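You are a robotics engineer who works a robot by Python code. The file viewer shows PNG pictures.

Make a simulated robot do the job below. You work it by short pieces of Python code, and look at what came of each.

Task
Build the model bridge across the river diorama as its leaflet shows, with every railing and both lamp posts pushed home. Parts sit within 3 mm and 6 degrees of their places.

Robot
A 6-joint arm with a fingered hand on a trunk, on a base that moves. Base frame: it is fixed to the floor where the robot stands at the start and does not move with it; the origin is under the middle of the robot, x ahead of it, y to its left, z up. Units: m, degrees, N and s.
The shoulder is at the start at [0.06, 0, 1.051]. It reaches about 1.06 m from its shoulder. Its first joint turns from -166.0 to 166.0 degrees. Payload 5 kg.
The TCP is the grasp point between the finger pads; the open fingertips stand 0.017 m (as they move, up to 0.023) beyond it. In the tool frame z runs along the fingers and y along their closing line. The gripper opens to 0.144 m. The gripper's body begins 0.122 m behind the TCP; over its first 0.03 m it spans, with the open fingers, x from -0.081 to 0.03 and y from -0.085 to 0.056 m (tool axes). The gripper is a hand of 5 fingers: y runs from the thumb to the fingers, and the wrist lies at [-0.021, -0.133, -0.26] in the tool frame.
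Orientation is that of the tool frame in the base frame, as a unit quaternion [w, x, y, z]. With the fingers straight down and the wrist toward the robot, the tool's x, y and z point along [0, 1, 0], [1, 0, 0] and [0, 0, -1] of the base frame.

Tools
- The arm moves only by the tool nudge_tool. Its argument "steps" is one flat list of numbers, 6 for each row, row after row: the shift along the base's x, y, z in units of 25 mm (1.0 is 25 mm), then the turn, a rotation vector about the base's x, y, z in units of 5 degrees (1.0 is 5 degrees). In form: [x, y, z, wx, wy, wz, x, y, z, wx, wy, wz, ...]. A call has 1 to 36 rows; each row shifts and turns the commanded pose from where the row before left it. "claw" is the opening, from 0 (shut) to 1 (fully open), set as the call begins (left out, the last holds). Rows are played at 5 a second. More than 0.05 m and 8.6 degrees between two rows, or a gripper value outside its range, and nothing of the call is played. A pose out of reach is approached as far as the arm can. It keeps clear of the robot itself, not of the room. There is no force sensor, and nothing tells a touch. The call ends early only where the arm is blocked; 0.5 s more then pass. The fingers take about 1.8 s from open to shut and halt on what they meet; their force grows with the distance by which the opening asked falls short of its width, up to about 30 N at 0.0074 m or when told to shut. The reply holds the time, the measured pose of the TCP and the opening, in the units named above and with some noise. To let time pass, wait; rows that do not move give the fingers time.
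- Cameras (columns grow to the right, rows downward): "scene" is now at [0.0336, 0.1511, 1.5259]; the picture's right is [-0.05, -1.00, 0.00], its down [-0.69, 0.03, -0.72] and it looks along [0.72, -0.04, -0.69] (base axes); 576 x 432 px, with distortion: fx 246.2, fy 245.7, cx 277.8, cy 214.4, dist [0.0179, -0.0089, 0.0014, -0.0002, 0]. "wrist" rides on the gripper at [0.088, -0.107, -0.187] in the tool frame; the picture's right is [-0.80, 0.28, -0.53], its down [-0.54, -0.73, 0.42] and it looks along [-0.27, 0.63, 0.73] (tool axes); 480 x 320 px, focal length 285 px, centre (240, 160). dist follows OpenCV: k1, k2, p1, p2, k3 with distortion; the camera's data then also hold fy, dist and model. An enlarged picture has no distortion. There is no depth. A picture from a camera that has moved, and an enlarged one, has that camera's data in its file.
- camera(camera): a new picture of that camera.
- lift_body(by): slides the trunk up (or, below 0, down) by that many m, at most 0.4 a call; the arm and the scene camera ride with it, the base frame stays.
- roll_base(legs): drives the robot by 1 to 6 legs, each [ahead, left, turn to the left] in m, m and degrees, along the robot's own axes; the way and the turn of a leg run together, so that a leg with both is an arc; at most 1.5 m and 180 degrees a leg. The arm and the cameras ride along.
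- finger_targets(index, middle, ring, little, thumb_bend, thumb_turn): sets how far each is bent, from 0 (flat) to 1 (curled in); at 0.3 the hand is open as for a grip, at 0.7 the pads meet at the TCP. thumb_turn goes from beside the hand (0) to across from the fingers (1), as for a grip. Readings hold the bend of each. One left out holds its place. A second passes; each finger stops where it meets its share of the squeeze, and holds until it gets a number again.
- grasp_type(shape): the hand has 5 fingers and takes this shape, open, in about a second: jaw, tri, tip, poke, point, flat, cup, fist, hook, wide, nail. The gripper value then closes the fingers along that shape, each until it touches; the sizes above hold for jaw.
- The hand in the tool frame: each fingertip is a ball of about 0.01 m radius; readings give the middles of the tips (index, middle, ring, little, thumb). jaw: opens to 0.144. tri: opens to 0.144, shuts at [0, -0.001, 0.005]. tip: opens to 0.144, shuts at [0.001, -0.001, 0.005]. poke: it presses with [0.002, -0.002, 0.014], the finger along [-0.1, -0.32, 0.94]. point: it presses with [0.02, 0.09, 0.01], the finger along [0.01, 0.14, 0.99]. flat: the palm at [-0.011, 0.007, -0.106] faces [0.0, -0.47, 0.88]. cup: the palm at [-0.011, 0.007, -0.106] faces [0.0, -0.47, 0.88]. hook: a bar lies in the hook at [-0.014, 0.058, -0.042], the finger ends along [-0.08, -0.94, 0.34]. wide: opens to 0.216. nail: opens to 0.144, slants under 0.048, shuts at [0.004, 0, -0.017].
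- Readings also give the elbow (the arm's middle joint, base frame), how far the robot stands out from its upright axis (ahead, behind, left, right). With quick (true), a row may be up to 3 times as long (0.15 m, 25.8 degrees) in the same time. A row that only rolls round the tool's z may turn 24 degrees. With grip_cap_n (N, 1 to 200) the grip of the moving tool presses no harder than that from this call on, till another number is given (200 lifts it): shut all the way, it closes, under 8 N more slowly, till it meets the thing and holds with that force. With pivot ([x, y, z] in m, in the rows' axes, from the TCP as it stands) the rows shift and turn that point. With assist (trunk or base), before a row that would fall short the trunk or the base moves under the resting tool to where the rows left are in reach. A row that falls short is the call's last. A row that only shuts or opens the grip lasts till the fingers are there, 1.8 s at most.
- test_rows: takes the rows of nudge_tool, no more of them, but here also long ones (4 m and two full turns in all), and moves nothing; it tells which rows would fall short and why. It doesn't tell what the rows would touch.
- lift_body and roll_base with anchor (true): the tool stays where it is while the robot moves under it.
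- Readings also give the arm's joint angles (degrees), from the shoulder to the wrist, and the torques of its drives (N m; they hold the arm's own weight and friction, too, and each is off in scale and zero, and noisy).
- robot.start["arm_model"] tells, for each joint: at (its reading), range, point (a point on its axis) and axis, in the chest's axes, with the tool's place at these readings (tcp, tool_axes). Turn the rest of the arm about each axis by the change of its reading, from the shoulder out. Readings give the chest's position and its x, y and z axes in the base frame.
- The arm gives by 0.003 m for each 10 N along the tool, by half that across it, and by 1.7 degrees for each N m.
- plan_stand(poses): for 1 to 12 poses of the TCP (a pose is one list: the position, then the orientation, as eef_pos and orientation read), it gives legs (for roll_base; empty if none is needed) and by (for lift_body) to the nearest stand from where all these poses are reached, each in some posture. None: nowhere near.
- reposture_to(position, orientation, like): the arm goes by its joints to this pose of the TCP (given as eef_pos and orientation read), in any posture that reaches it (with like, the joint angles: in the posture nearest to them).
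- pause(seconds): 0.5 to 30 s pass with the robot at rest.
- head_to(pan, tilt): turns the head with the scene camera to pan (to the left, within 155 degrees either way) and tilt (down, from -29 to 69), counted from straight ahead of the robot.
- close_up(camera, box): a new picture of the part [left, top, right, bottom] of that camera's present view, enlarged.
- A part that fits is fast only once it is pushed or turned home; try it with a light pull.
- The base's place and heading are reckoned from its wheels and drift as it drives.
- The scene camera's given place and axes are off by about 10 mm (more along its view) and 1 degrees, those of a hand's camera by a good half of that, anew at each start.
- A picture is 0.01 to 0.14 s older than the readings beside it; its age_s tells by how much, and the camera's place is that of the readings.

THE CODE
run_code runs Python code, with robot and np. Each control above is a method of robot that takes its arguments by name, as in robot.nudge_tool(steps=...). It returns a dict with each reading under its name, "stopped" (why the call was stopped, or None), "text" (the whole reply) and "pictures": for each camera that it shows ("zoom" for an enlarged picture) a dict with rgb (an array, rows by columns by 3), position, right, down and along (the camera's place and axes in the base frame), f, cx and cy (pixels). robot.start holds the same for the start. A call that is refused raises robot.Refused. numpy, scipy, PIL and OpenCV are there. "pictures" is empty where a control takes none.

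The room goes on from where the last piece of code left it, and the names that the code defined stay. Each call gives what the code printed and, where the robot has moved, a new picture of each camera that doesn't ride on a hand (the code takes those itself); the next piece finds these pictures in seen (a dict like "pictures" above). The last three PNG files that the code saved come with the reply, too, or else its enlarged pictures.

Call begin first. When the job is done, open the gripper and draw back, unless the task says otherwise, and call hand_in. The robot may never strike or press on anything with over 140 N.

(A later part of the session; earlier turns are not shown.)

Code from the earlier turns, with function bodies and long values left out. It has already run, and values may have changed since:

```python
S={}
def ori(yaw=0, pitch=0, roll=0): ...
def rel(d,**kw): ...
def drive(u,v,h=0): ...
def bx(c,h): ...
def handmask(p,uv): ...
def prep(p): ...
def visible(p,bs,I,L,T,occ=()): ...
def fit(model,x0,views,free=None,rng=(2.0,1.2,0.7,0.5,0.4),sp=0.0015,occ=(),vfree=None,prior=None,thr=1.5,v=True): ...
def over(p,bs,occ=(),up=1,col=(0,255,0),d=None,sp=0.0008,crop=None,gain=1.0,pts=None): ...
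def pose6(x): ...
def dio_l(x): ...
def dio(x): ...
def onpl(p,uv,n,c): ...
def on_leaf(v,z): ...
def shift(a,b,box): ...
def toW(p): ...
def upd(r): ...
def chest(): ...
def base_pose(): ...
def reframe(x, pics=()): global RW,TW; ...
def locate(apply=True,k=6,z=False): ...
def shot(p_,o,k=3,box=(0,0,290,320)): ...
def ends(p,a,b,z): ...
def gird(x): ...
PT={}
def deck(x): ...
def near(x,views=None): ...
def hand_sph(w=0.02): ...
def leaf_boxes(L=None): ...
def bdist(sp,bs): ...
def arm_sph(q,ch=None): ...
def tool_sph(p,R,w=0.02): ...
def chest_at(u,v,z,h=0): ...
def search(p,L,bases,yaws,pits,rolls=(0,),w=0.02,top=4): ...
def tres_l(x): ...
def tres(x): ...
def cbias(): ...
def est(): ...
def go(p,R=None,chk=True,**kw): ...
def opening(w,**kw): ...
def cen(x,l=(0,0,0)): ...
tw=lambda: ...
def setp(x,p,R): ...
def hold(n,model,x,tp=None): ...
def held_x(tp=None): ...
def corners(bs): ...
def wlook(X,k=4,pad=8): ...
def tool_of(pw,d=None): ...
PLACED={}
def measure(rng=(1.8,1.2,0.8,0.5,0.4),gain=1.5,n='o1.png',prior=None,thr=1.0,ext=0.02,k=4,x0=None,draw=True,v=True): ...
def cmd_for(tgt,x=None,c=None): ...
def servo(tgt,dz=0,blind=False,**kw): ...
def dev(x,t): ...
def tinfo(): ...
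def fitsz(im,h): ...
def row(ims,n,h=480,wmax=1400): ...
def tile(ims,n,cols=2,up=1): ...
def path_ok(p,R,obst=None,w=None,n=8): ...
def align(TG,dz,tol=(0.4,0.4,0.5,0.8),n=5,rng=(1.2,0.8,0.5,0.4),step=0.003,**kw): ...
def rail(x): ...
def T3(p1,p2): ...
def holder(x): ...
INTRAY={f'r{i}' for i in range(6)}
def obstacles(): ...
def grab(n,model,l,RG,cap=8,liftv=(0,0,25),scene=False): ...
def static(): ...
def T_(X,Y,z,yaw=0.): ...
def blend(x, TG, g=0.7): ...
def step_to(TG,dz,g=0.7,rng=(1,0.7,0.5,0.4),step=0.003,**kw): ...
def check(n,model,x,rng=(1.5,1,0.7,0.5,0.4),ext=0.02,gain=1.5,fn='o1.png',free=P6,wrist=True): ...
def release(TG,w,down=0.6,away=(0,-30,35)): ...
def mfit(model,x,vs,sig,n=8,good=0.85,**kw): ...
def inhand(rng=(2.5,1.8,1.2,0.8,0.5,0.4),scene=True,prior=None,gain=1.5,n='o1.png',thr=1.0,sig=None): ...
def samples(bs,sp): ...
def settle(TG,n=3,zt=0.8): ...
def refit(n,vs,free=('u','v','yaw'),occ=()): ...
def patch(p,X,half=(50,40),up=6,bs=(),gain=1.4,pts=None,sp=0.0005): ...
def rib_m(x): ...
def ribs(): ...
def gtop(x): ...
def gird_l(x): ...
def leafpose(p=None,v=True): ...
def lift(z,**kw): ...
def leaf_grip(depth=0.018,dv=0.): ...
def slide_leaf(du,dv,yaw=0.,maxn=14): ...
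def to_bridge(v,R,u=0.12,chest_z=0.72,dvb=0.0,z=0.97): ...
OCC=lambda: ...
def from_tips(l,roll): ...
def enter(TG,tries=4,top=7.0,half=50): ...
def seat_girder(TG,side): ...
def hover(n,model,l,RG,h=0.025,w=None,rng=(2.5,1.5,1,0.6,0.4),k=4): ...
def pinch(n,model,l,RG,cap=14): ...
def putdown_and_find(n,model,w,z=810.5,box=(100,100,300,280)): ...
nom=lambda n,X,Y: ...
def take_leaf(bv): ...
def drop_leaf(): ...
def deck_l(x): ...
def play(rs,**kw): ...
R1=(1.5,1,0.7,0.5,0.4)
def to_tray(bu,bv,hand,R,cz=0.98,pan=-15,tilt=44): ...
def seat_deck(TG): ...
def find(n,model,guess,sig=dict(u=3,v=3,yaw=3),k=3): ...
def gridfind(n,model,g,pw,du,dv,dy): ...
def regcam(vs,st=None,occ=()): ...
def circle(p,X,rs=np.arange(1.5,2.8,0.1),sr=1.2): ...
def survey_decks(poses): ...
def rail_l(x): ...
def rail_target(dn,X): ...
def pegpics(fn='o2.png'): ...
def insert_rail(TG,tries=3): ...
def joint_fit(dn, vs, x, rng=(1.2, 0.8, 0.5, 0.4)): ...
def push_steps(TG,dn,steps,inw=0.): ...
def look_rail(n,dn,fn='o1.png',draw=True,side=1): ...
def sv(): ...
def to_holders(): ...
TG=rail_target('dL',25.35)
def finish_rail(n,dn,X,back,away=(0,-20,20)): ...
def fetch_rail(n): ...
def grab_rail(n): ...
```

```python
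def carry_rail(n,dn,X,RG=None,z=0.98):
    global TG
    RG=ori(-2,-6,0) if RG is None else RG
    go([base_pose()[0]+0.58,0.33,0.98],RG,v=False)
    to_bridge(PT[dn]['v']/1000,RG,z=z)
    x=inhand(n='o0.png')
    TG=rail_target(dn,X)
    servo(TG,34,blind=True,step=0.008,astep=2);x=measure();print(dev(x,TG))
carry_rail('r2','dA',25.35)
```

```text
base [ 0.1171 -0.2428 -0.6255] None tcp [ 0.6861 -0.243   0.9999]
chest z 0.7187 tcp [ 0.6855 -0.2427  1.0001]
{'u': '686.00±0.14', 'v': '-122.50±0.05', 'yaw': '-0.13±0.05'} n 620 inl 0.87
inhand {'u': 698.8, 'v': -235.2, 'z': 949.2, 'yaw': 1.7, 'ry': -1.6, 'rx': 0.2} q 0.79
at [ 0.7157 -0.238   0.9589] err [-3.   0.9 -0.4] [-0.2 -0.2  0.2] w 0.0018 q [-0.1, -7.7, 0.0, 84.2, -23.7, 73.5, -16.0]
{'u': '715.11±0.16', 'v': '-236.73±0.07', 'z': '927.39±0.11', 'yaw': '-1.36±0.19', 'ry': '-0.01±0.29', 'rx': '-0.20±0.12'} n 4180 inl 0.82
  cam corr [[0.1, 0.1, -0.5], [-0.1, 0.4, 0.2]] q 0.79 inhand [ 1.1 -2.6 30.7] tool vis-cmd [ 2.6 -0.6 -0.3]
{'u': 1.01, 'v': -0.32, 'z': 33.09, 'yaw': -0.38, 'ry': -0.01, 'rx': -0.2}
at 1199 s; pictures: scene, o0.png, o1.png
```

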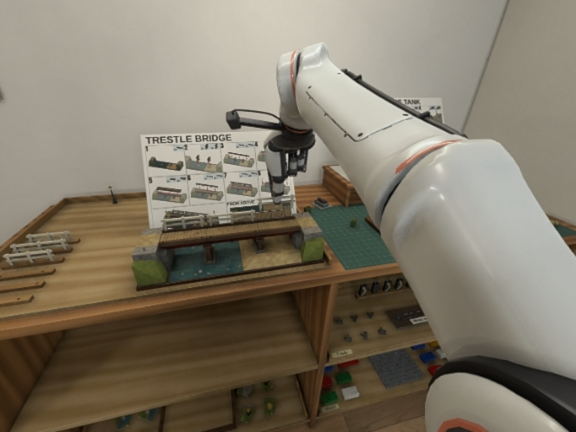

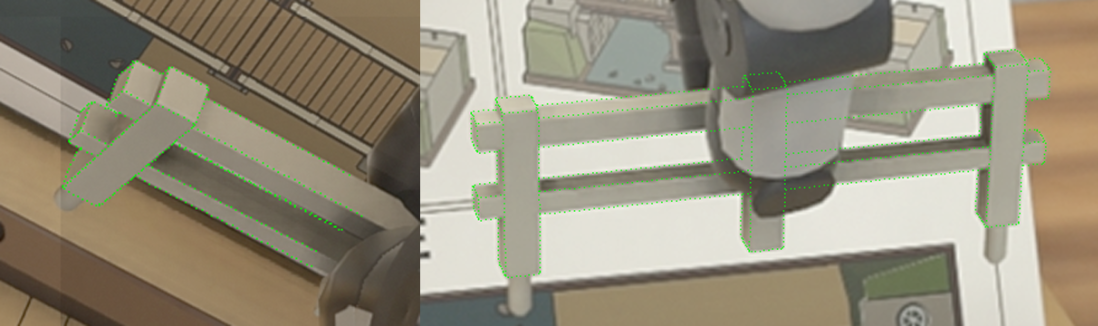

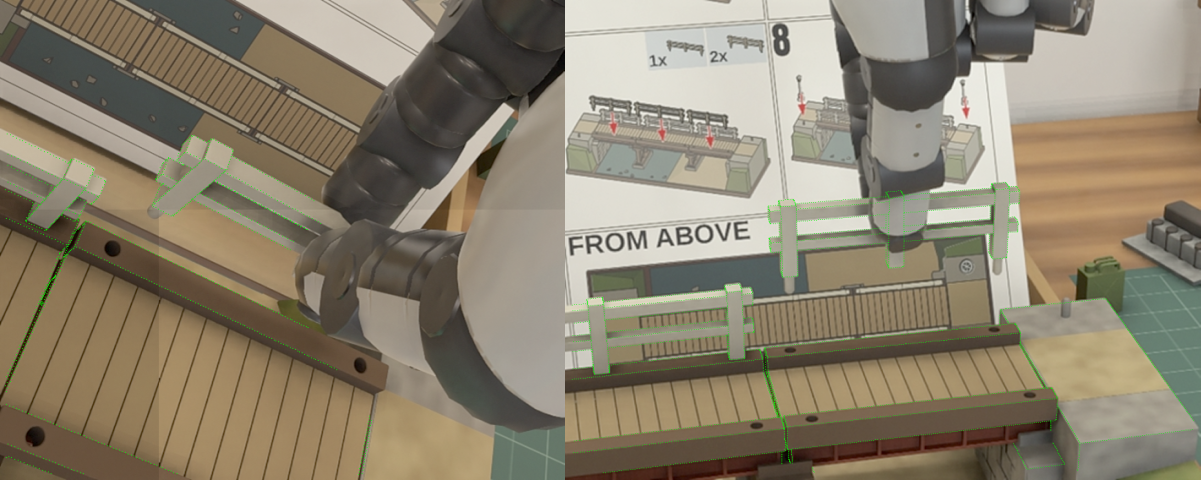

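```python
def enter_rail(dn,X):
    global TG
    step_to(TG,17);step_to(TG,11.5,rng=R1)
    refit(dn,measure.vs,occ=rail(measure.x));TG=rail_target(dn,X)
    return insert_rail(TG)
ok=enter_rail('dA',25.35);print(ok)
```

```text
17 {'u': -0.83, 'v': -0.39, 'z': 17.24, 'yaw': -0.04, 'ry': -0.43, 'rx': -0.33} ([2.9, 10.0, 5.9], [2.3, -12.4, 3.8]) 0.77
11.5 {'u': -0.18, 'v': -0.13, 'z': 12.23, 'yaw': 1.12, 'ry': -0.46, 'rx': -0.48} ([2.9, 10.0, 5.9], [0.7, -11.7, 3.7]) 0.78
{'u': '688.59±0.07', 'v': '-235.49±0.05', 'yaw': '-0.62±0.07'} n 3317 inl 0.83
10.3 {'u': 0.13, 'v': -0.54, 'z': 9.84, 'yaw': 0.6, 'ry': 0.28, 'rx': 0.2} ([2.9, 10.0, 5.9], [0.7, -11.7, 3.7]) 0.81
10.3 {'u': 0.22, 'v': 0.32, 'z': 10.46, 'yaw': 0.09, 'ry': -0.17, 'rx': 0.12} ([2.9, 10.0, 5.9], [0.7, -11.7, 3.7]) 0.82
5.3 {'u': -0.16, 'v': 0.05, 'z': 4.42, 'yaw': -0.08, 'ry': 0.19, 'rx': -0.07} ([2.9, 10.0, 5.9], [0.7, -11.7, 3.7]) 0.79
True
at 1203 s; pictures: scene, o1.png
```

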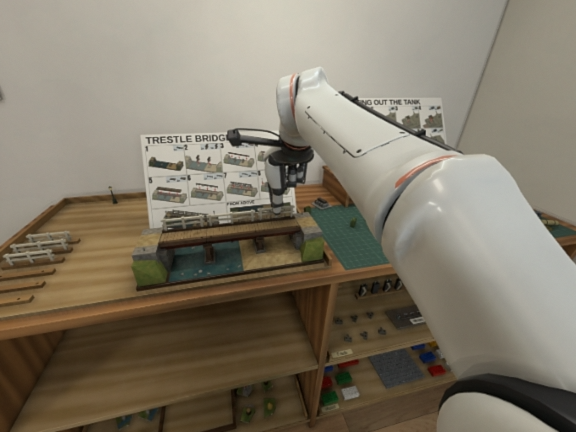

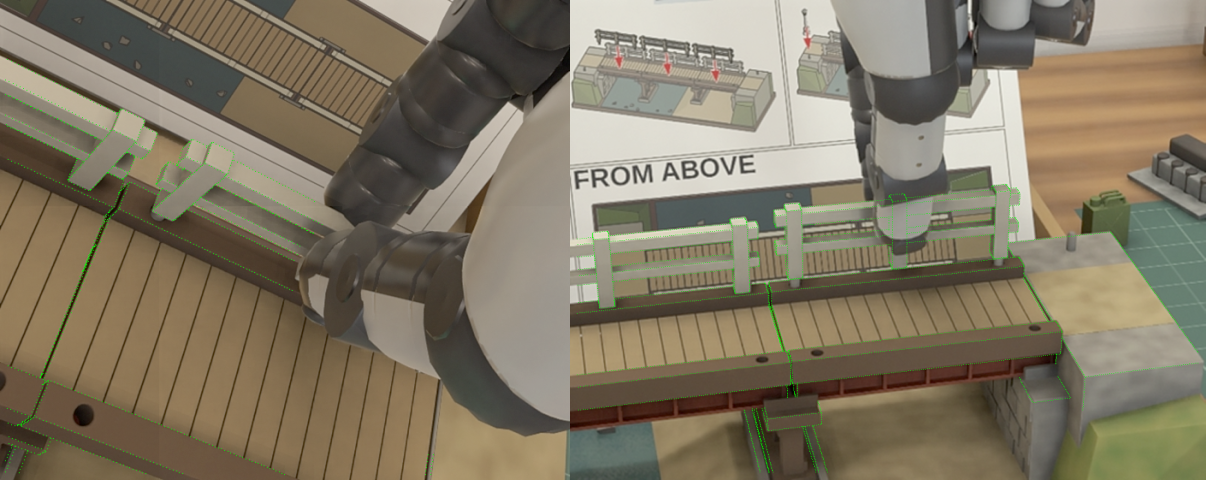

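```python
push_steps(TG,'dA',[2,1.9])
push_steps(TG,'dA',[1.5,1.5,1.3],inw=-0.4)
finish_rail('r2','dA',25.35,[1.3,0,3.5])
```

```text
feet [25.59 40.61  3.54] [ 25.15 -41.38   2.56] deck z,ry 0.29 0.13 give [ 2.1 -1.  -0.7] J2,4 -23.56 -16.25
feet [25.12 41.05  1.85] [ 25.12 -40.95   1.13] deck z,ry 0.36 0.06 give [ 1.8 -0.4 -0.3] J2,4 -22.81 -16.25
feet [25.12 40.95  1.01] [ 24.98 -41.05   0.98] deck z,ry 0.38 0.33 give [ 2.  -0.6  0.1] J2,4 -20.94 -15.72
feet [25.11 41.02  0.99] [ 24.83 -40.98   1.01] deck z,ry 0.36 0.32 give [ 2.4 -0.3  1.1] J2,4 -19.93 -14.27
feet [24.83 40.92  0.89] [ 24.37 -41.08   0.95] deck z,ry 0.28 0.07 give [ 2.5 -0.7  2. ] J2,4 -18.25 -13.05
([array([25.51, 40.84,  0.87]), array([ 24.85, -41.16,   0.87])], {'u': -0.29, 'v': -0.15, 'z': 0.03, 'yaw': -0.08, 'ry': 0.08, 'rx': -0.23}, array([ 2.3, -1.1, -0.6]))
{'u': '688.37±0.06', 'v': '-235.52±0.05', 'yaw': '-0.63±0.05'} n 3591 inl 0.81
at 1210 s; pictures: scene, o1.png
```

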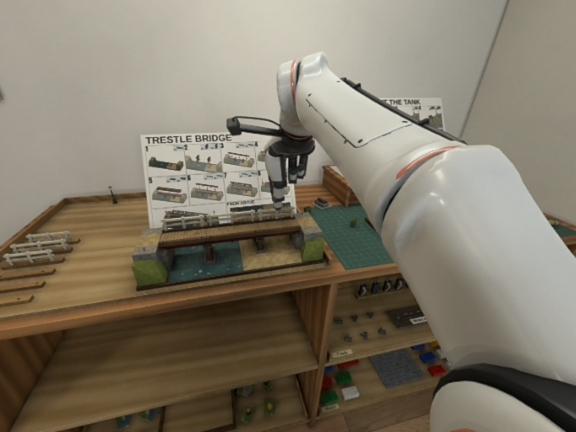

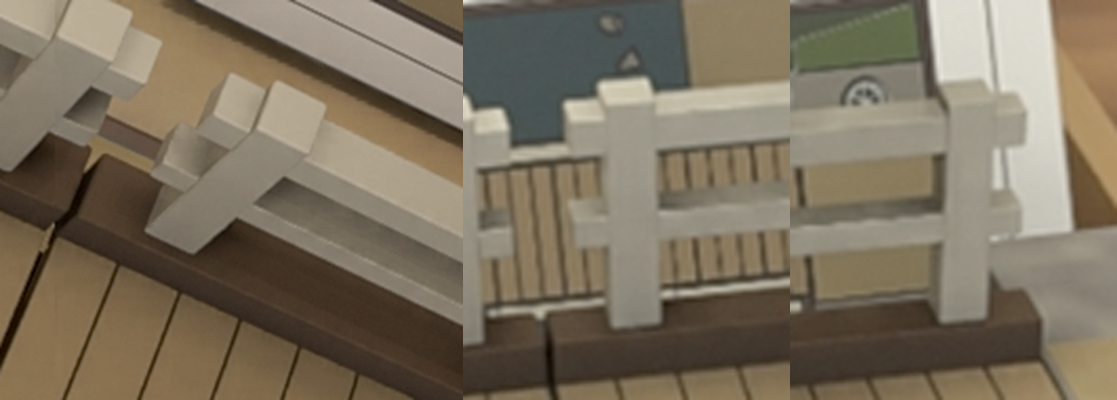

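```python
q=fetch_rail('r3')
if q>0.8: grab_rail('r3')
```

```text
chest z 0.8215 tcp [ 0.6996 -0.2435  1.0989]
base [ 0.1378  0.2985 -0.6531] None tcp [0.7176 0.2976 1.1006]
hover r3 {'u': -2.07, 'v': -1.75, 'z': 0.0, 'yaw': -4.44, 'ry': 0.0, 'rx': 0.0} 0.29
at 1223 s; pictures: scene, o0.png
```

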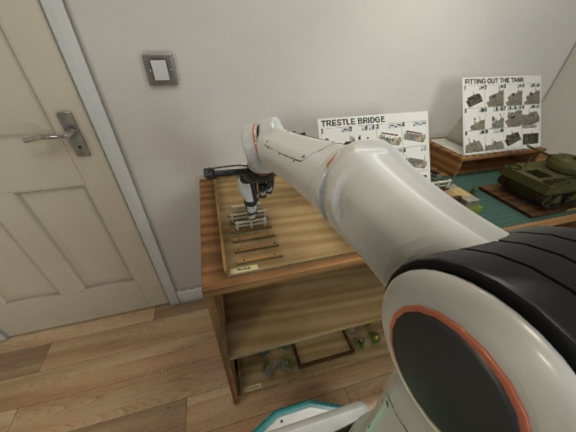

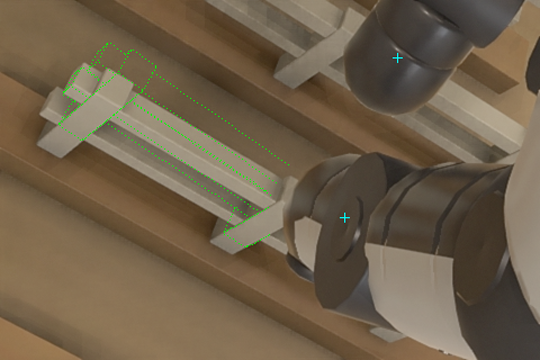

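```python
def wide_fit(n,pw,model=rail):
    best=None;x=PT[n]
    for du in (0,-4,4,-8,8,-12,12):
        for dv in (0,-4,4,-8,8):
            y=fit(model,dict(x,u=x['u']+du,v=x['v']+dv),[pw],free=['u','v','yaw'],rng=(2.5,1.5,1,0.6,0.4),thr=1.0,prior=dict(u=3,v=3,yaw=1.5),sp=0.001,v=False)
            if best is None or fit.q>best[0]: best=(fit.q,y)
            if fit.q>0.88: break
        if best[0]>0.88: break
    print('wide',dev(best[1],x),best[0]);PT[n]=best[1];return best[0]
wide_fit('r3',hover.pw)
q=hover('r3',rail,(0,0,25),ori(0,-3,0),h=0.026)
```

```text
wide {'u': -4.98, 'v': 0.59, 'z': 0.0, 'yaw': -0.53, 'ry': 0.0, 'rx': 0.0} 0.944578313253012
hover r3 {'u': 0.07, 'v': 0.3, 'z': 0.0, 'yaw': 0.14, 'ry': 0.0, 'rx': 0.0} 0.95
at 1225 s; pictures: scene, o0.png
```

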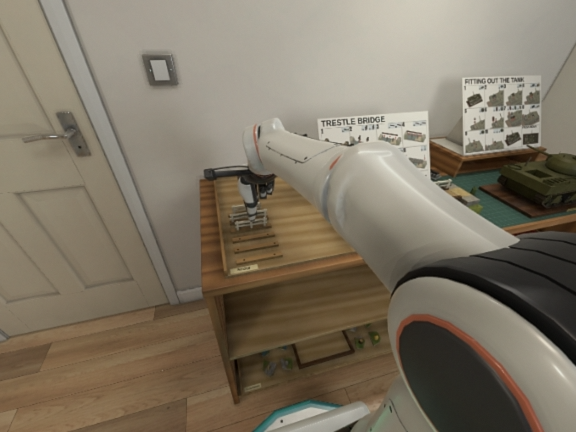

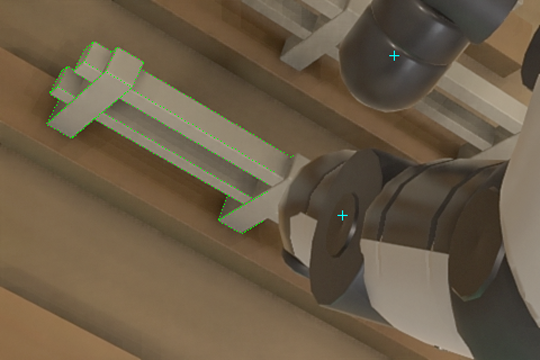

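```python
grab_rail('r3')
```

```text
width 0.0016 ([2.2, 8.6, 5.8], [-0.2, -12.1, 3.6])
inhand {'u': 756.7, 'v': 353.6, 'z': 861.6, 'yaw': 1.0, 'ry': 2.7, 'rx': -0.2} q 0.79
([2.2, 8.6, 5.8], [0.6, -11.8, 2.9], array([-180. ,   -5.7,   87.1]))
at 1232 s; pictures: scene, o1.png
```

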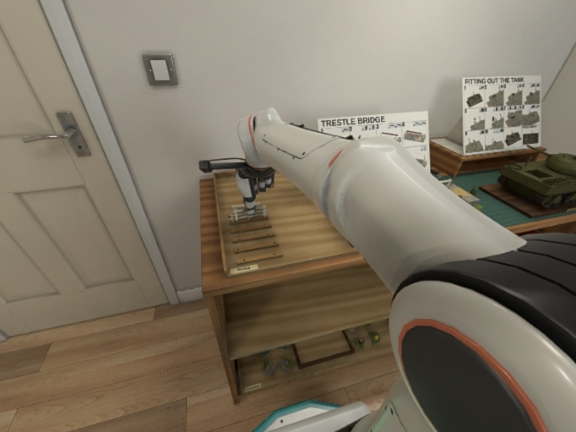

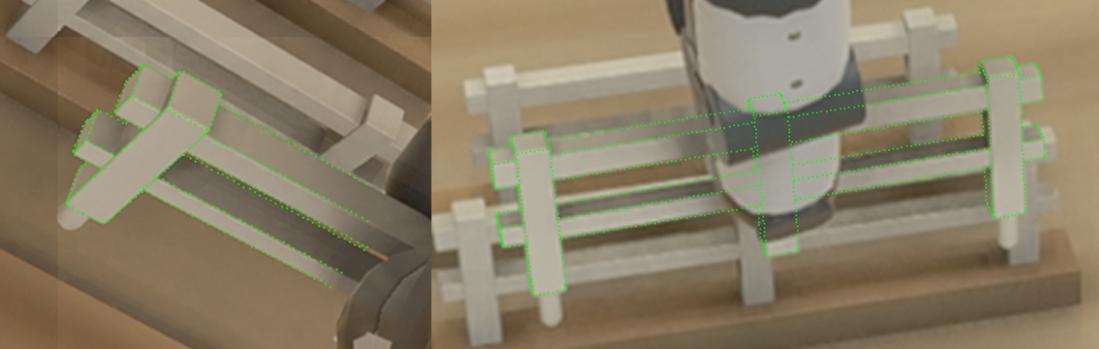

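```python
def carry_rail(n,dn,X,RG=None,z=0.985,u=0.09):
    global TG
    RG=ori(-2,-6,0) if RG is None else RG
    go([base_pose()[0]+0.58,0.33,0.98],RG,v=False)
    to_bridge(PT[dn]['v']/1000,RG,z=z,u=u)
    x=inhand(n='o0.png')
    TG=rail_target(dn,X)
    servo(TG,52,blind=True,step=0.008,astep=2,v=False)
    servo(TG,34,blind=True,step=0.008,astep=2);x=measure();print(dev(x,TG))
carry_rail('r3','dB',-25.35)
```

```text
base [ 0.0908 -0.0108 -0.5494] None tcp [ 0.6906 -0.0091  1.0002]
chest z 0.723 tcp [ 0.6896 -0.0095  1.0019]
{'u': '682.09±0.20', 'v': '-123.80±0.07', 'yaw': '-0.18±0.07'} n 585 inl 0.68
inhand {'u': 699.8, 'v': -8.6, 'z': 954.6, 'yaw': 0.6, 'ry': -1.2, 'rx': -0.3} q 0.77
at [ 0.6636 -0.0099  0.958 ] err [ 0.2 -0.6  0.9] [-0.2 -0.2 -0.1] w 0.0017 q [2.1, -12.7, 0.0, 89.8, -19.5, 71.6, -20.1]
{'u': '663.79±0.15', 'v': '-9.79±0.07', 'z': '928.31±0.12', 'yaw': '0.31±0.17', 'ry': '-0.13±0.27', 'rx': '0.03±0.11'} n 6187 inl 0.8
  cam corr [[0.8, -0.5, -0.4], [0.8, -0.3, -0.4]] q 0.79 inhand [ 0.5 -3.5 29.1] tool vis-cmd [ 0.9  0.3 -1.3]
{'u': 0.37, 'v': -0.6, 'z': 34.01, 'yaw': 0.08, 'ry': -0.13, 'rx': 0.03}
at 1244 s; pictures: scene, o0.png, o1.png
```

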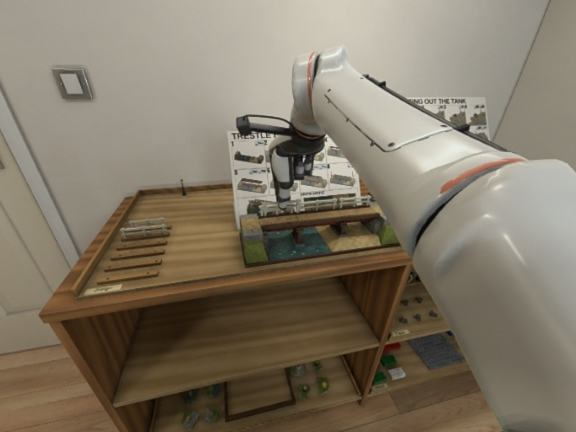

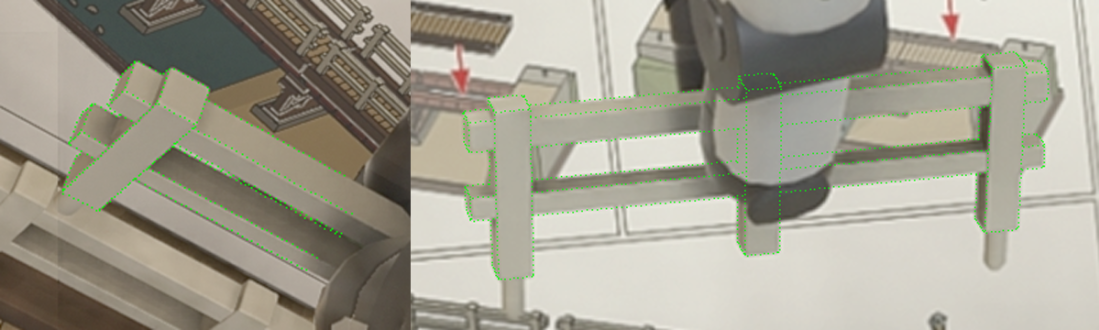

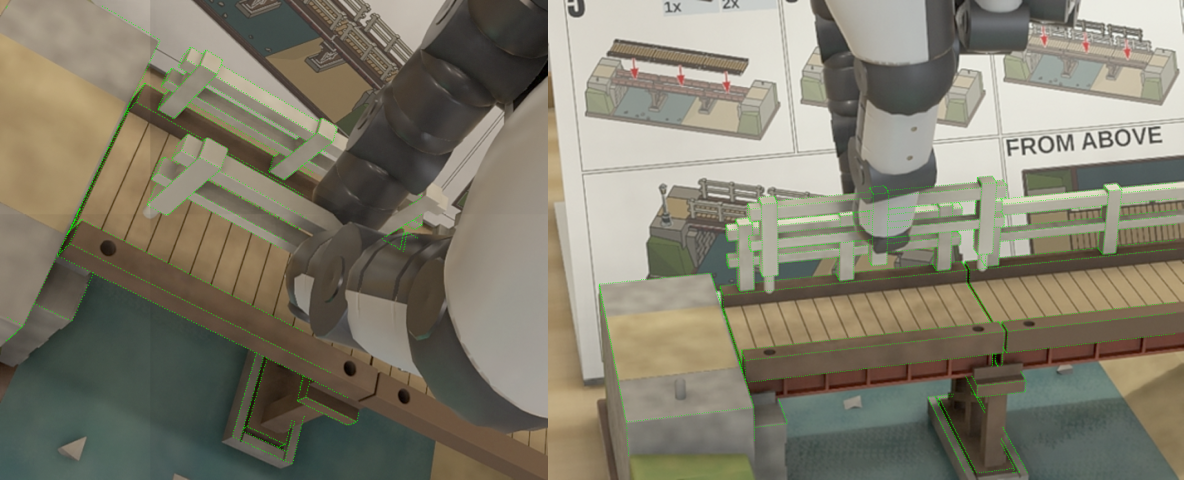

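```python
ok=enter_rail('dB',-25.35);print(ok)
```

```text
17 {'u': 0.63, 'v': -0.4, 'z': 16.96, 'yaw': 0.1, 'ry': -0.03, 'rx': 0.09} ([2.2, 8.6, 5.8], [1.1, -11.9, 4.5]) 0.77
11.5 {'u': -0.08, 'v': -0.09, 'z': 10.98, 'yaw': 0.08, 'ry': 0.09, 'rx': 0.05} ([2.2, 8.6, 5.8], [1.1, -11.9, 4.5]) 0.76
{'u': '688.87±0.06', 'v': '-9.39±0.05', 'yaw': '0.25±0.08'} n 4715 inl 0.78
5.3 {'u': 0.29, 'v': 0.21, 'z': 5.35, 'yaw': 0.01, 'ry': 0.13, 'rx': 0.02} ([2.2, 8.6, 5.8], [1.1, -11.9, 4.5]) 0.78
True
at 1247 s; pictures: scene, o1.png
```

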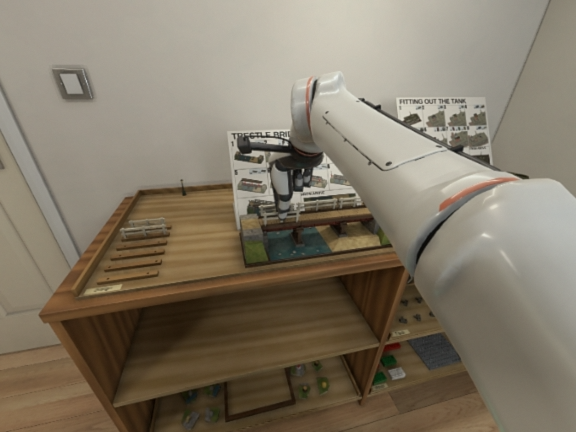

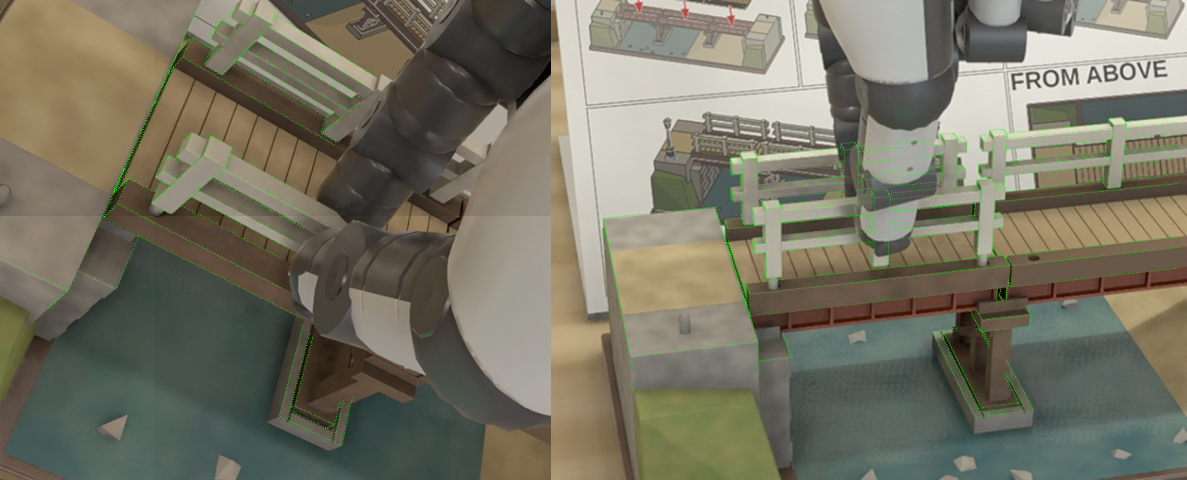

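```python
push_steps(TG,'dB',[2.3,2.3])
push_steps(TG,'dB',[1.5,1.5,1.3],inw=0.1)
finish_rail('r3','dB',-25.35,[-0.3,0,3.5])
```

```text
feet [-25.01  40.56   3.54] [-24.7  -41.44   3.23] deck z,ry 0.19 0.37 give [ 1.8 -0.5 -1.4] J2,4 -19.33 -16.51
feet [-25.37  41.21   0.53] [-24.98 -40.78   0.79] deck z,ry -0.04 0.73 give [ 1.4  0.4 -1.9] J2,4 -20.1 -15.87
feet [-25.29  41.03   0.42] [-24.93 -40.97   0.36] deck z,ry -0.03 0.57 give [ 1.7 -0.1 -1.2] J2,4 -18.54 -14.82
feet [-25.33  40.97   0.44] [-24.96 -41.03   0.32] deck z,ry 0.04 0.2 give [ 1.3 -0.3 -0.3] J2,4 -15.57 -14.3
feet [-25.37  41.05   0.46] [-25.01 -40.95   0.35] deck z,ry -0.05 0.34 give [ 1.4 -0.1  0.9] J2,4 -16.3 -13.37
([array([-25.94,  40.82,   0.53]), array([-25.66, -41.18,   0.25])], {'u': -0.27, 'v': 0.07, 'z': -0.13, 'yaw': -0.27, 'ry': 0.41, 'rx': -0.11}, array([ 1.3, -0.3, -1.1]))
{'u': '688.65±0.06', 'v': '-9.26±0.05', 'yaw': '0.10±0.07'} n 4674 inl 0.81
at 1254 s; pictures: scene, o1.png
```

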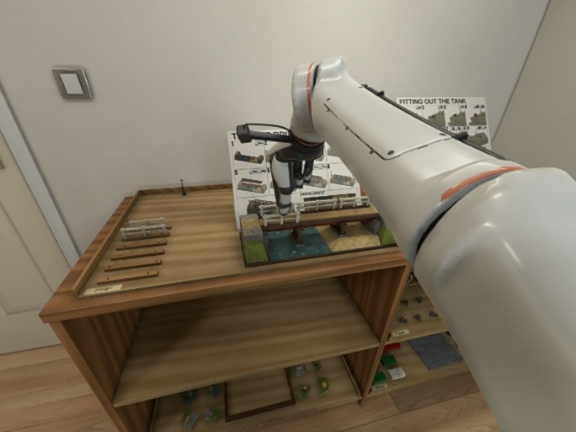

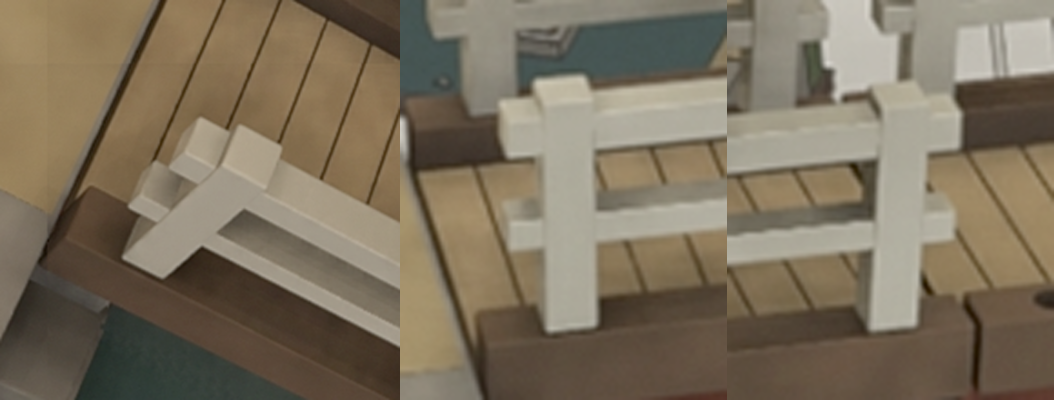

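```python
q=fetch_rail('r4')
if q<0.85:
    wide_fit('r4',hover.pw);q=hover('r4',rail,(0,0,25),ori(0,-3,0),h=0.026)
if q>0.85: grab_rail('r4')
```

```text
chest z 0.8165 tcp [ 0.6988 -0.0102  1.096 ]
base [ 0.1845  0.2983 -0.4839] None tcp [0.7883 0.298  1.0957]
hover r4 {'u': 0.61, 'v': -0.91, 'z': 0.0, 'yaw': -0.42, 'ry': 0.0, 'rx': 0.0} 0.91
width 0.0007 ([2.0, 10.0, 6.2], [-0.4, -12.1, 4.0])
inhand {'u': 805.8, 'v': 352.3, 'z': 862.8, 'yaw': 1.6, 'ry': 0.4, 'rx': 0.7} q 0.83
([2.0, 10.0, 6.2], [-0.5, -11.8, 3.4], array([-179. ,   -3.3,   86.4]))
at 1273 s; pictures: scene, o0.png, o1.png
```

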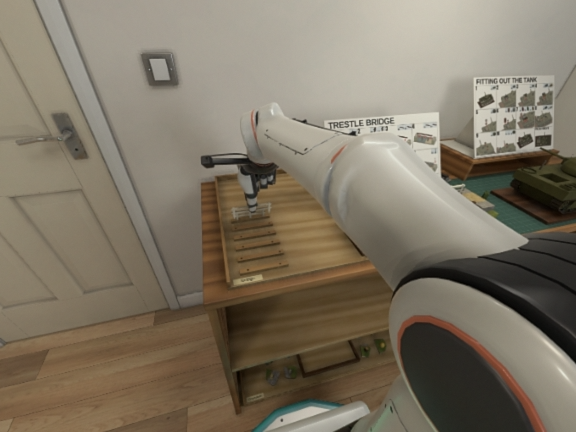

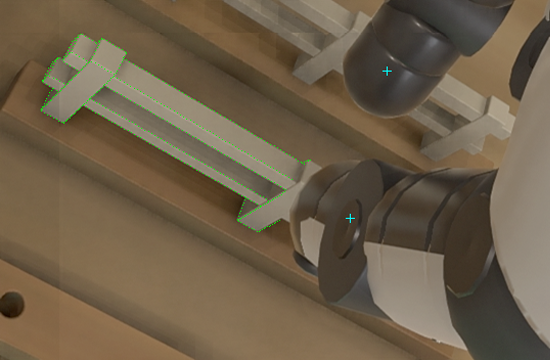

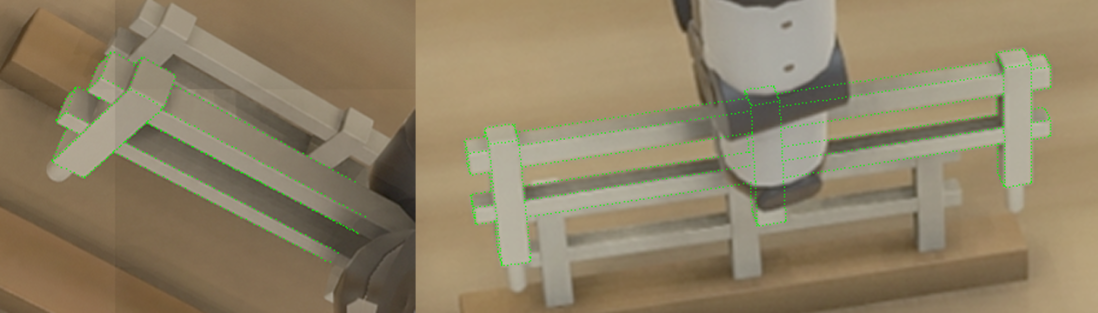

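```python
def carry_rail(n,dn,X,RG=None,z=0.985,u=0.09):
    global TG
    RG=ori(-2,-6,0) if RG is None else RG
    go([base_pose()[0]+0.59,0.33,0.99],RG,v=False)
    drive(u,0.28)
    to_bridge(PT[dn]['v']/1000,RG,z=z,u=u)
    x=inhand(n='o0.png')
    TG=rail_target(dn,X)
    servo(TG,52,blind=True,step=0.008,astep=2,v=False)
    servo(TG,40,blind=True,step=0.008,astep=2);x=measure();print(dev(x,TG))
carry_rail('r4','dL',-25.35)
```

```text
base [ 0.0895  0.2809 -0.5009] None tcp [0.6792 0.3104 0.9904]
base [ 0.0904 -0.1227 -0.4434] None tcp [ 0.6917 -0.1208  1.0011]
chest z 0.7233 tcp [ 0.6916 -0.1209  1.0016]
{'u': '688.68±0.15', 'v': '-128.09±0.07', 'yaw': '-0.20±0.05'} n 491 inl 0.82
inhand {'u': 696.2, 'v': -114.7, 'z': 954.5, 'yaw': 2.7, 'ry': -2.3, 'rx': 0.4} q 0.8
at [ 0.6641 -0.1219  0.966 ] err [ 1.1 -0.3  0.8] [-0.1 -0.   0.1] w 0.0003 q [1.5, -10.3, 0.0, 85.9, -23.1, 75.2, -18.3]
{'u': '663.94±0.13', 'v': '-122.18±0.06', 'z': '935.08±0.09', 'yaw': '1.46±0.12', 'ry': '-0.87±0.25', 'rx': '0.12±0.09'} n 8360 inl 0.79
  cam corr [[0.1, 0.2, 0.3], [1.1, -0.0, -0.0]] q 0.79 inhand [ 0.3 -3.1 31. ] tool vis-cmd [-0.2 -0.1 -0.6]
{'u': 0.57, 'v': 0.26, 'z': 40.78, 'yaw': 1.35, 'ry': -0.87, 'rx': 0.12}
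at 1286 s; pictures: scene, o0.png, o1.png
```

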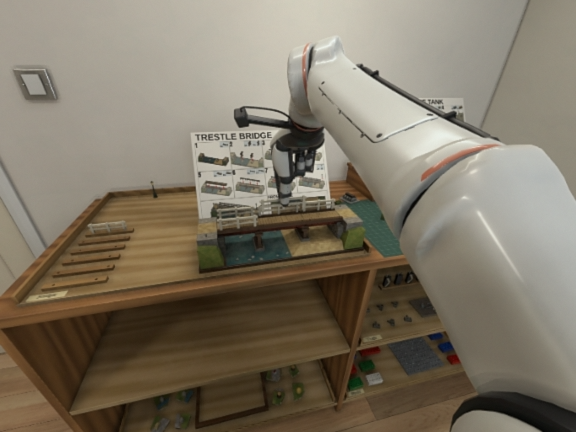

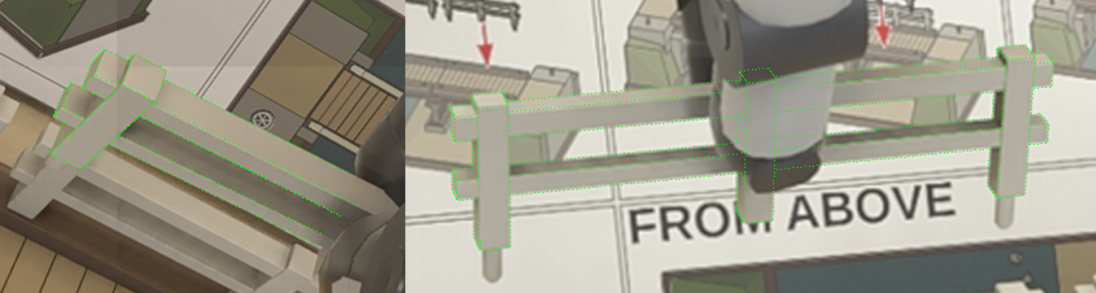

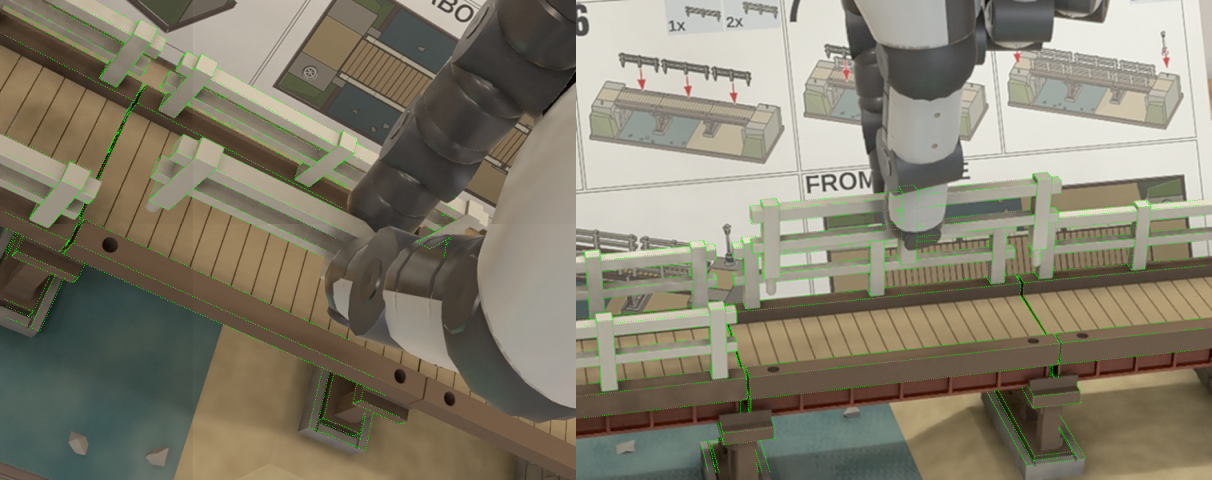

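```python
step_to(TG,27)
ok=enter_rail('dL',-25.35);print(ok)
```

```text
27 {'u': 0.81, 'v': -0.34, 'z': 26.81, 'yaw': 0.2, 'ry': -0.21, 'rx': 0.14} ([1.8, 8.3, 5.3], [0.3, -12.7, 3.6]) 0.79
17 {'u': 0.27, 'v': -0.15, 'z': 16.58, 'yaw': 0.13, 'ry': 0.07, 'rx': -0.4} ([1.8, 8.3, 5.3], [0.3, -12.7, 3.6]) 0.79
11.5 {'u': 0.12, 'v': 0.64, 'z': 11.71, 'yaw': 0.18, 'ry': -0.04, 'rx': 0.11} ([1.8, 8.3, 5.3], [0.3, -12.7, 3.6]) 0.77
{'u': '688.98±0.05', 'v': '-122.40±0.05', 'yaw': '0.03±0.07'} n 6678 inl 0.79
10.3 {'u': 0.43, 'v': -0.28, 'z': 9.9, 'yaw': -0.2, 'ry': -0.08, 'rx': 0.16} ([1.8, 8.3, 5.3], [0.3, -12.7, 3.6]) 0.79
10.3 {'u': -0.12, 'v': 0.3, 'z': 10.73, 'yaw': -0.19, 'ry': -0.16, 'rx': 0.1} ([1.8, 8.3, 5.3], [0.3, -12.7, 3.6]) 0.79
5.3 {'u': 0.04, 'v': 0.35, 'z': 5.69, 'yaw': -0.48, 'ry': 0.51, 'rx': -0.04} ([1.8, 8.3, 5.3], [0.3, -12.7, 3.6]) 0.75
True
at 1291 s; pictures: scene, o1.png
```

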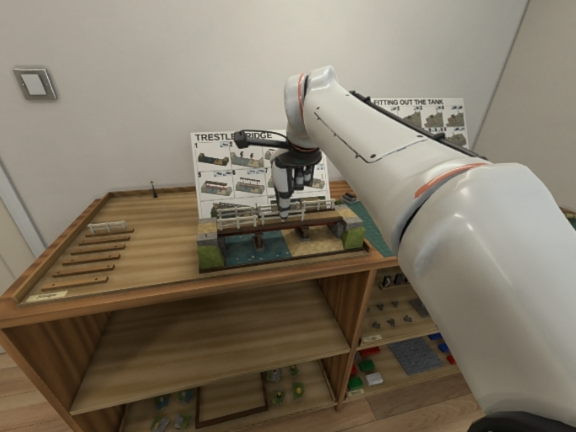

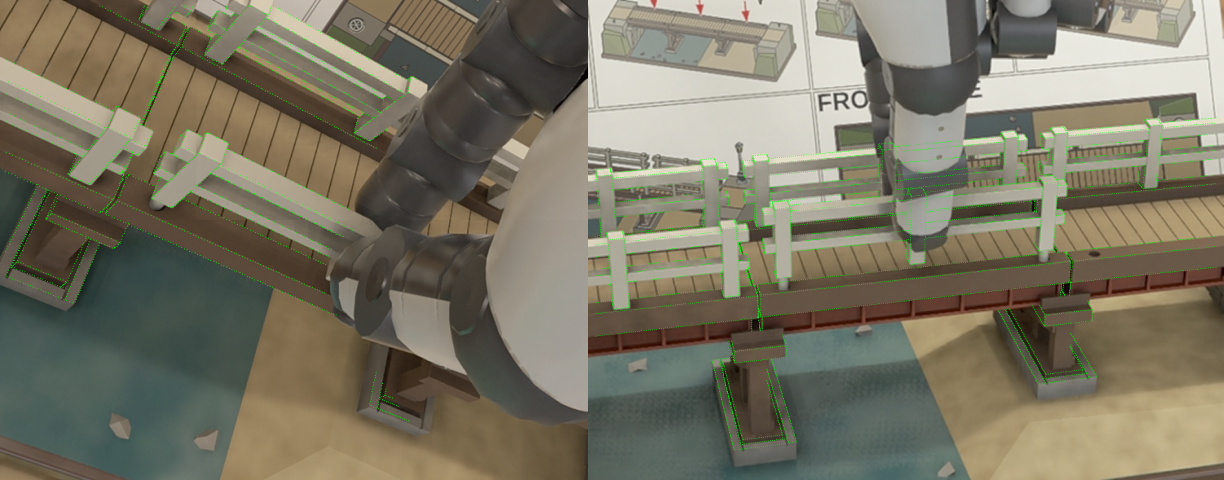

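```python
push_steps(TG,'dL',[2.4])
if dev(measure.x,TG)['z']<4.6:
    push_steps(TG,'dL',[2.5])
    push_steps(TG,'dL',[1.5,1.5,1.4],inw=0.1)
    finish_rail('r4','dL',-25.35,[-0.3,0,3.5])
```

```text
feet [-25.19  51.75   2.98] [-25.42 -51.25   2.73] deck z,ry 0.0 0.41 give [ 1.1  0.1 -1. ] J2,4 -20.19 -16.04
feet [-25.33  51.73   0.5 ] [-25.58 -51.27   0.63] deck z,ry -0.17 0.68 give [ 0.9  0.1 -1.1] J2,4 -21.3 -15.77
feet [-25.31  51.54   0.43] [-25.57 -51.46   0.64] deck z,ry -0.19 0.67 give [ 1.  -0.2 -0.1] J2,4 -19.15 -14.88
feet [-25.24  51.47   0.38] [-25.48 -51.53   0.63] deck z,ry -0.21 0.52 give [ 0.9 -0.4  0.8] J2,4 -17.43 -14.18
feet [-25.31  51.57   0.44] [-25.57 -51.43   0.67] deck z,ry -0.23 0.54 give [ 0.8 -0.2  2. ] J2,4 -16.73 -12.94
([array([-25.33,  51.22,   0.42]), array([-25.4 , -51.78,   0.49])], {'u': -0.45, 'v': 0.18, 'z': 0.03, 'yaw': -0.1, 'ry': 0.55, 'rx': 0.02}, array([ 1. ,  0. , -0.7]))
{'u': '688.84±0.06', 'v': '-122.21±0.05', 'yaw': '0.02±0.07'} n 6340 inl 0.78
at 1298 s; pictures: scene, o1.png
```

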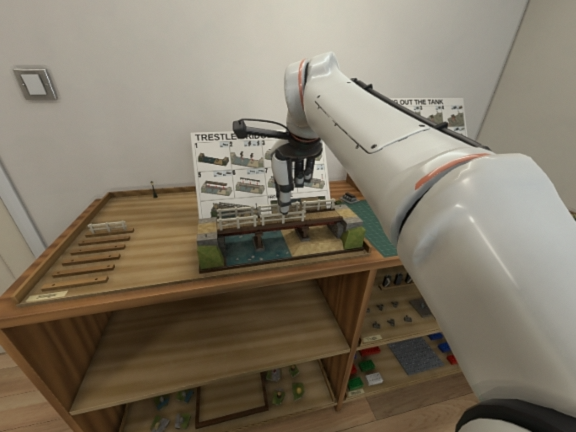

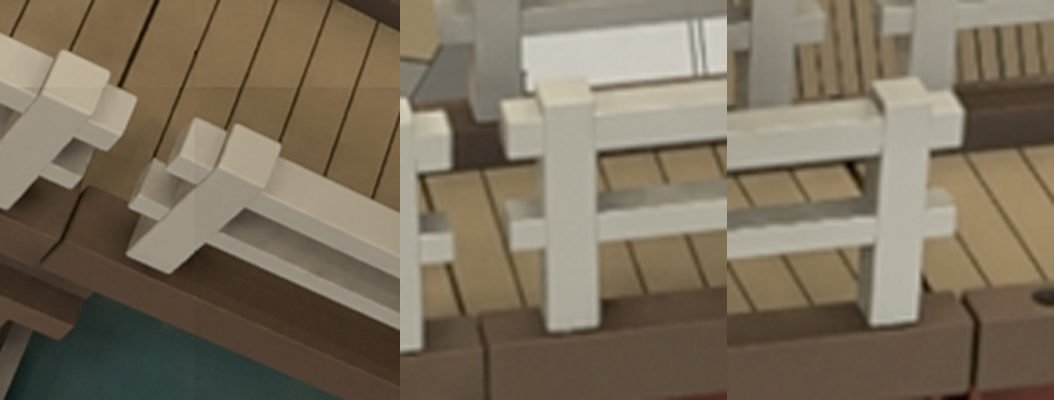

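```python
def fetch_rail(n):
    rel([0,0,25],step=0.012,v=False)
    bv=base_pose()[1]
    go([0.69,bv,1.0],ori(0,0,0),v=False,astep=2.5)
    lift(0.82);drive(0.10,0.30);drive(0.20,0.30);upd(robot.head_to(pan=-15,tilt=36))
    if abs(S['r']['grip_width']-0.013)>0.003: opening(0.013)
    go([PT[n]['u']/1000,0.353,0.95],ori(0,-3,0),v=False)
    INTRAY.discard(n)
    return hover(n,rail,(0,0,25),ori(0,-3,0),h=0.026)
q=fetch_rail('r5')
if q<0.85:
    wide_fit('r5',hover.pw);q=hover('r5',rail,(0,0,25),ori(0,-3,0),h=0.026)
if q>0.85: grab_rail('r5')
```

```text
chest z 0.8199 tcp [ 0.6906 -0.1213  1.099 ]
base [ 0.0989  0.3047 -0.0572] None tcp [0.6991 0.306  1.099 ]
base [ 0.2025  0.3    -0.092 ] None tcp [0.8019 0.3014 1.0988]
hover r5 {'u': 0.72, 'v': 2.28, 'z': 0.0, 'yaw': -0.28, 'ry': 0.0, 'rx': 0.0} 0.9
width 0.0022 ([1.8, 11.1, 6.2], [-0.5, -11.0, 3.5])
inhand {'u': 848.1, 'v': 356.6, 'z': 862.2, 'yaw': 2.3, 'ry': 3.8, 'rx': 0.3} q 0.82
([3.2, 10.6, 5.6], [1.5, -11.1, 4.3], array([-179.5,   -6.9,   85.6]))
at 1319 s; pictures: scene, o0.png, o1.png
```

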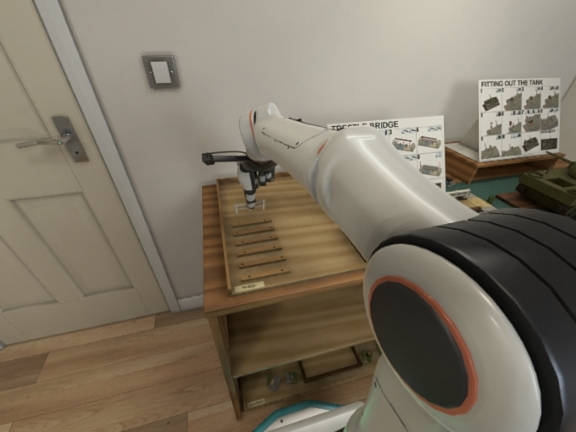

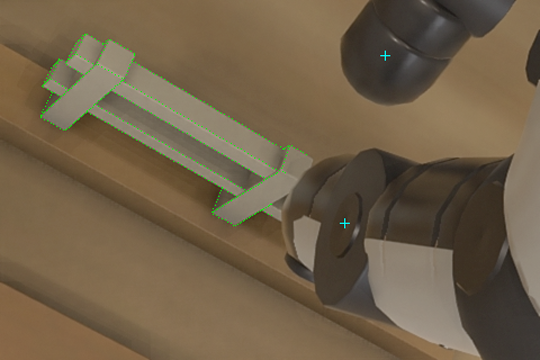

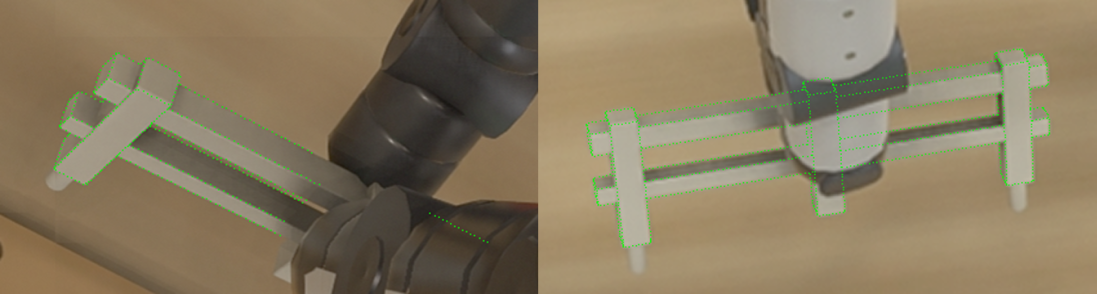

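```python
carry_rail('r5','dA',-25.35,RG=ori(-4,-7,0))
```

```text
base [ 0.0882  0.2784 -0.1147] None tcp [0.6811 0.3094 0.9906]
base [ 0.0875 -0.2386  0.0474] None tcp [ 0.687  -0.2401  0.9996]
chest z 0.7234 tcp [ 0.6864 -0.2379  0.9991]
{'u': '684.39±0.15', 'v': '-122.41±0.06', 'yaw': '-0.15±0.05'} n 627 inl 0.76
inhand {'u': 701.5, 'v': -233.8, 'z': 953.7, 'yaw': -1.2, 'ry': -3.5, 'rx': -0.3} q 0.8
at [ 0.6641 -0.2366  0.9645] err [ 0.2 -0.5 -0.4] [-0.2 -0.1 -0. ] w 0.0023 q [2.0, -10.4, 0.0, 86.2, -22.1, 75.2, -19.1]
{'u': '663.85±0.14', 'v': '-235.55±0.07', 'z': '933.34±0.11', 'yaw': '-0.82±0.17', 'ry': '0.00±0.28', 'rx': '-0.16±0.12'} n 6904 inl 0.78
  cam corr [[0.1, -0.3, -0.6], [0.5, 0.4, -0.0]] q 0.77 inhand [ 1.8 -2.5 30. ] tool vis-cmd [ 0.2 -0.3 -0.7]
{'u': 0.83, 'v': -0.31, 'z': 39.04, 'yaw': -0.19, 'ry': 0.0, 'rx': -0.16}
at 1334 s; pictures: scene, o0.png, o1.png
```

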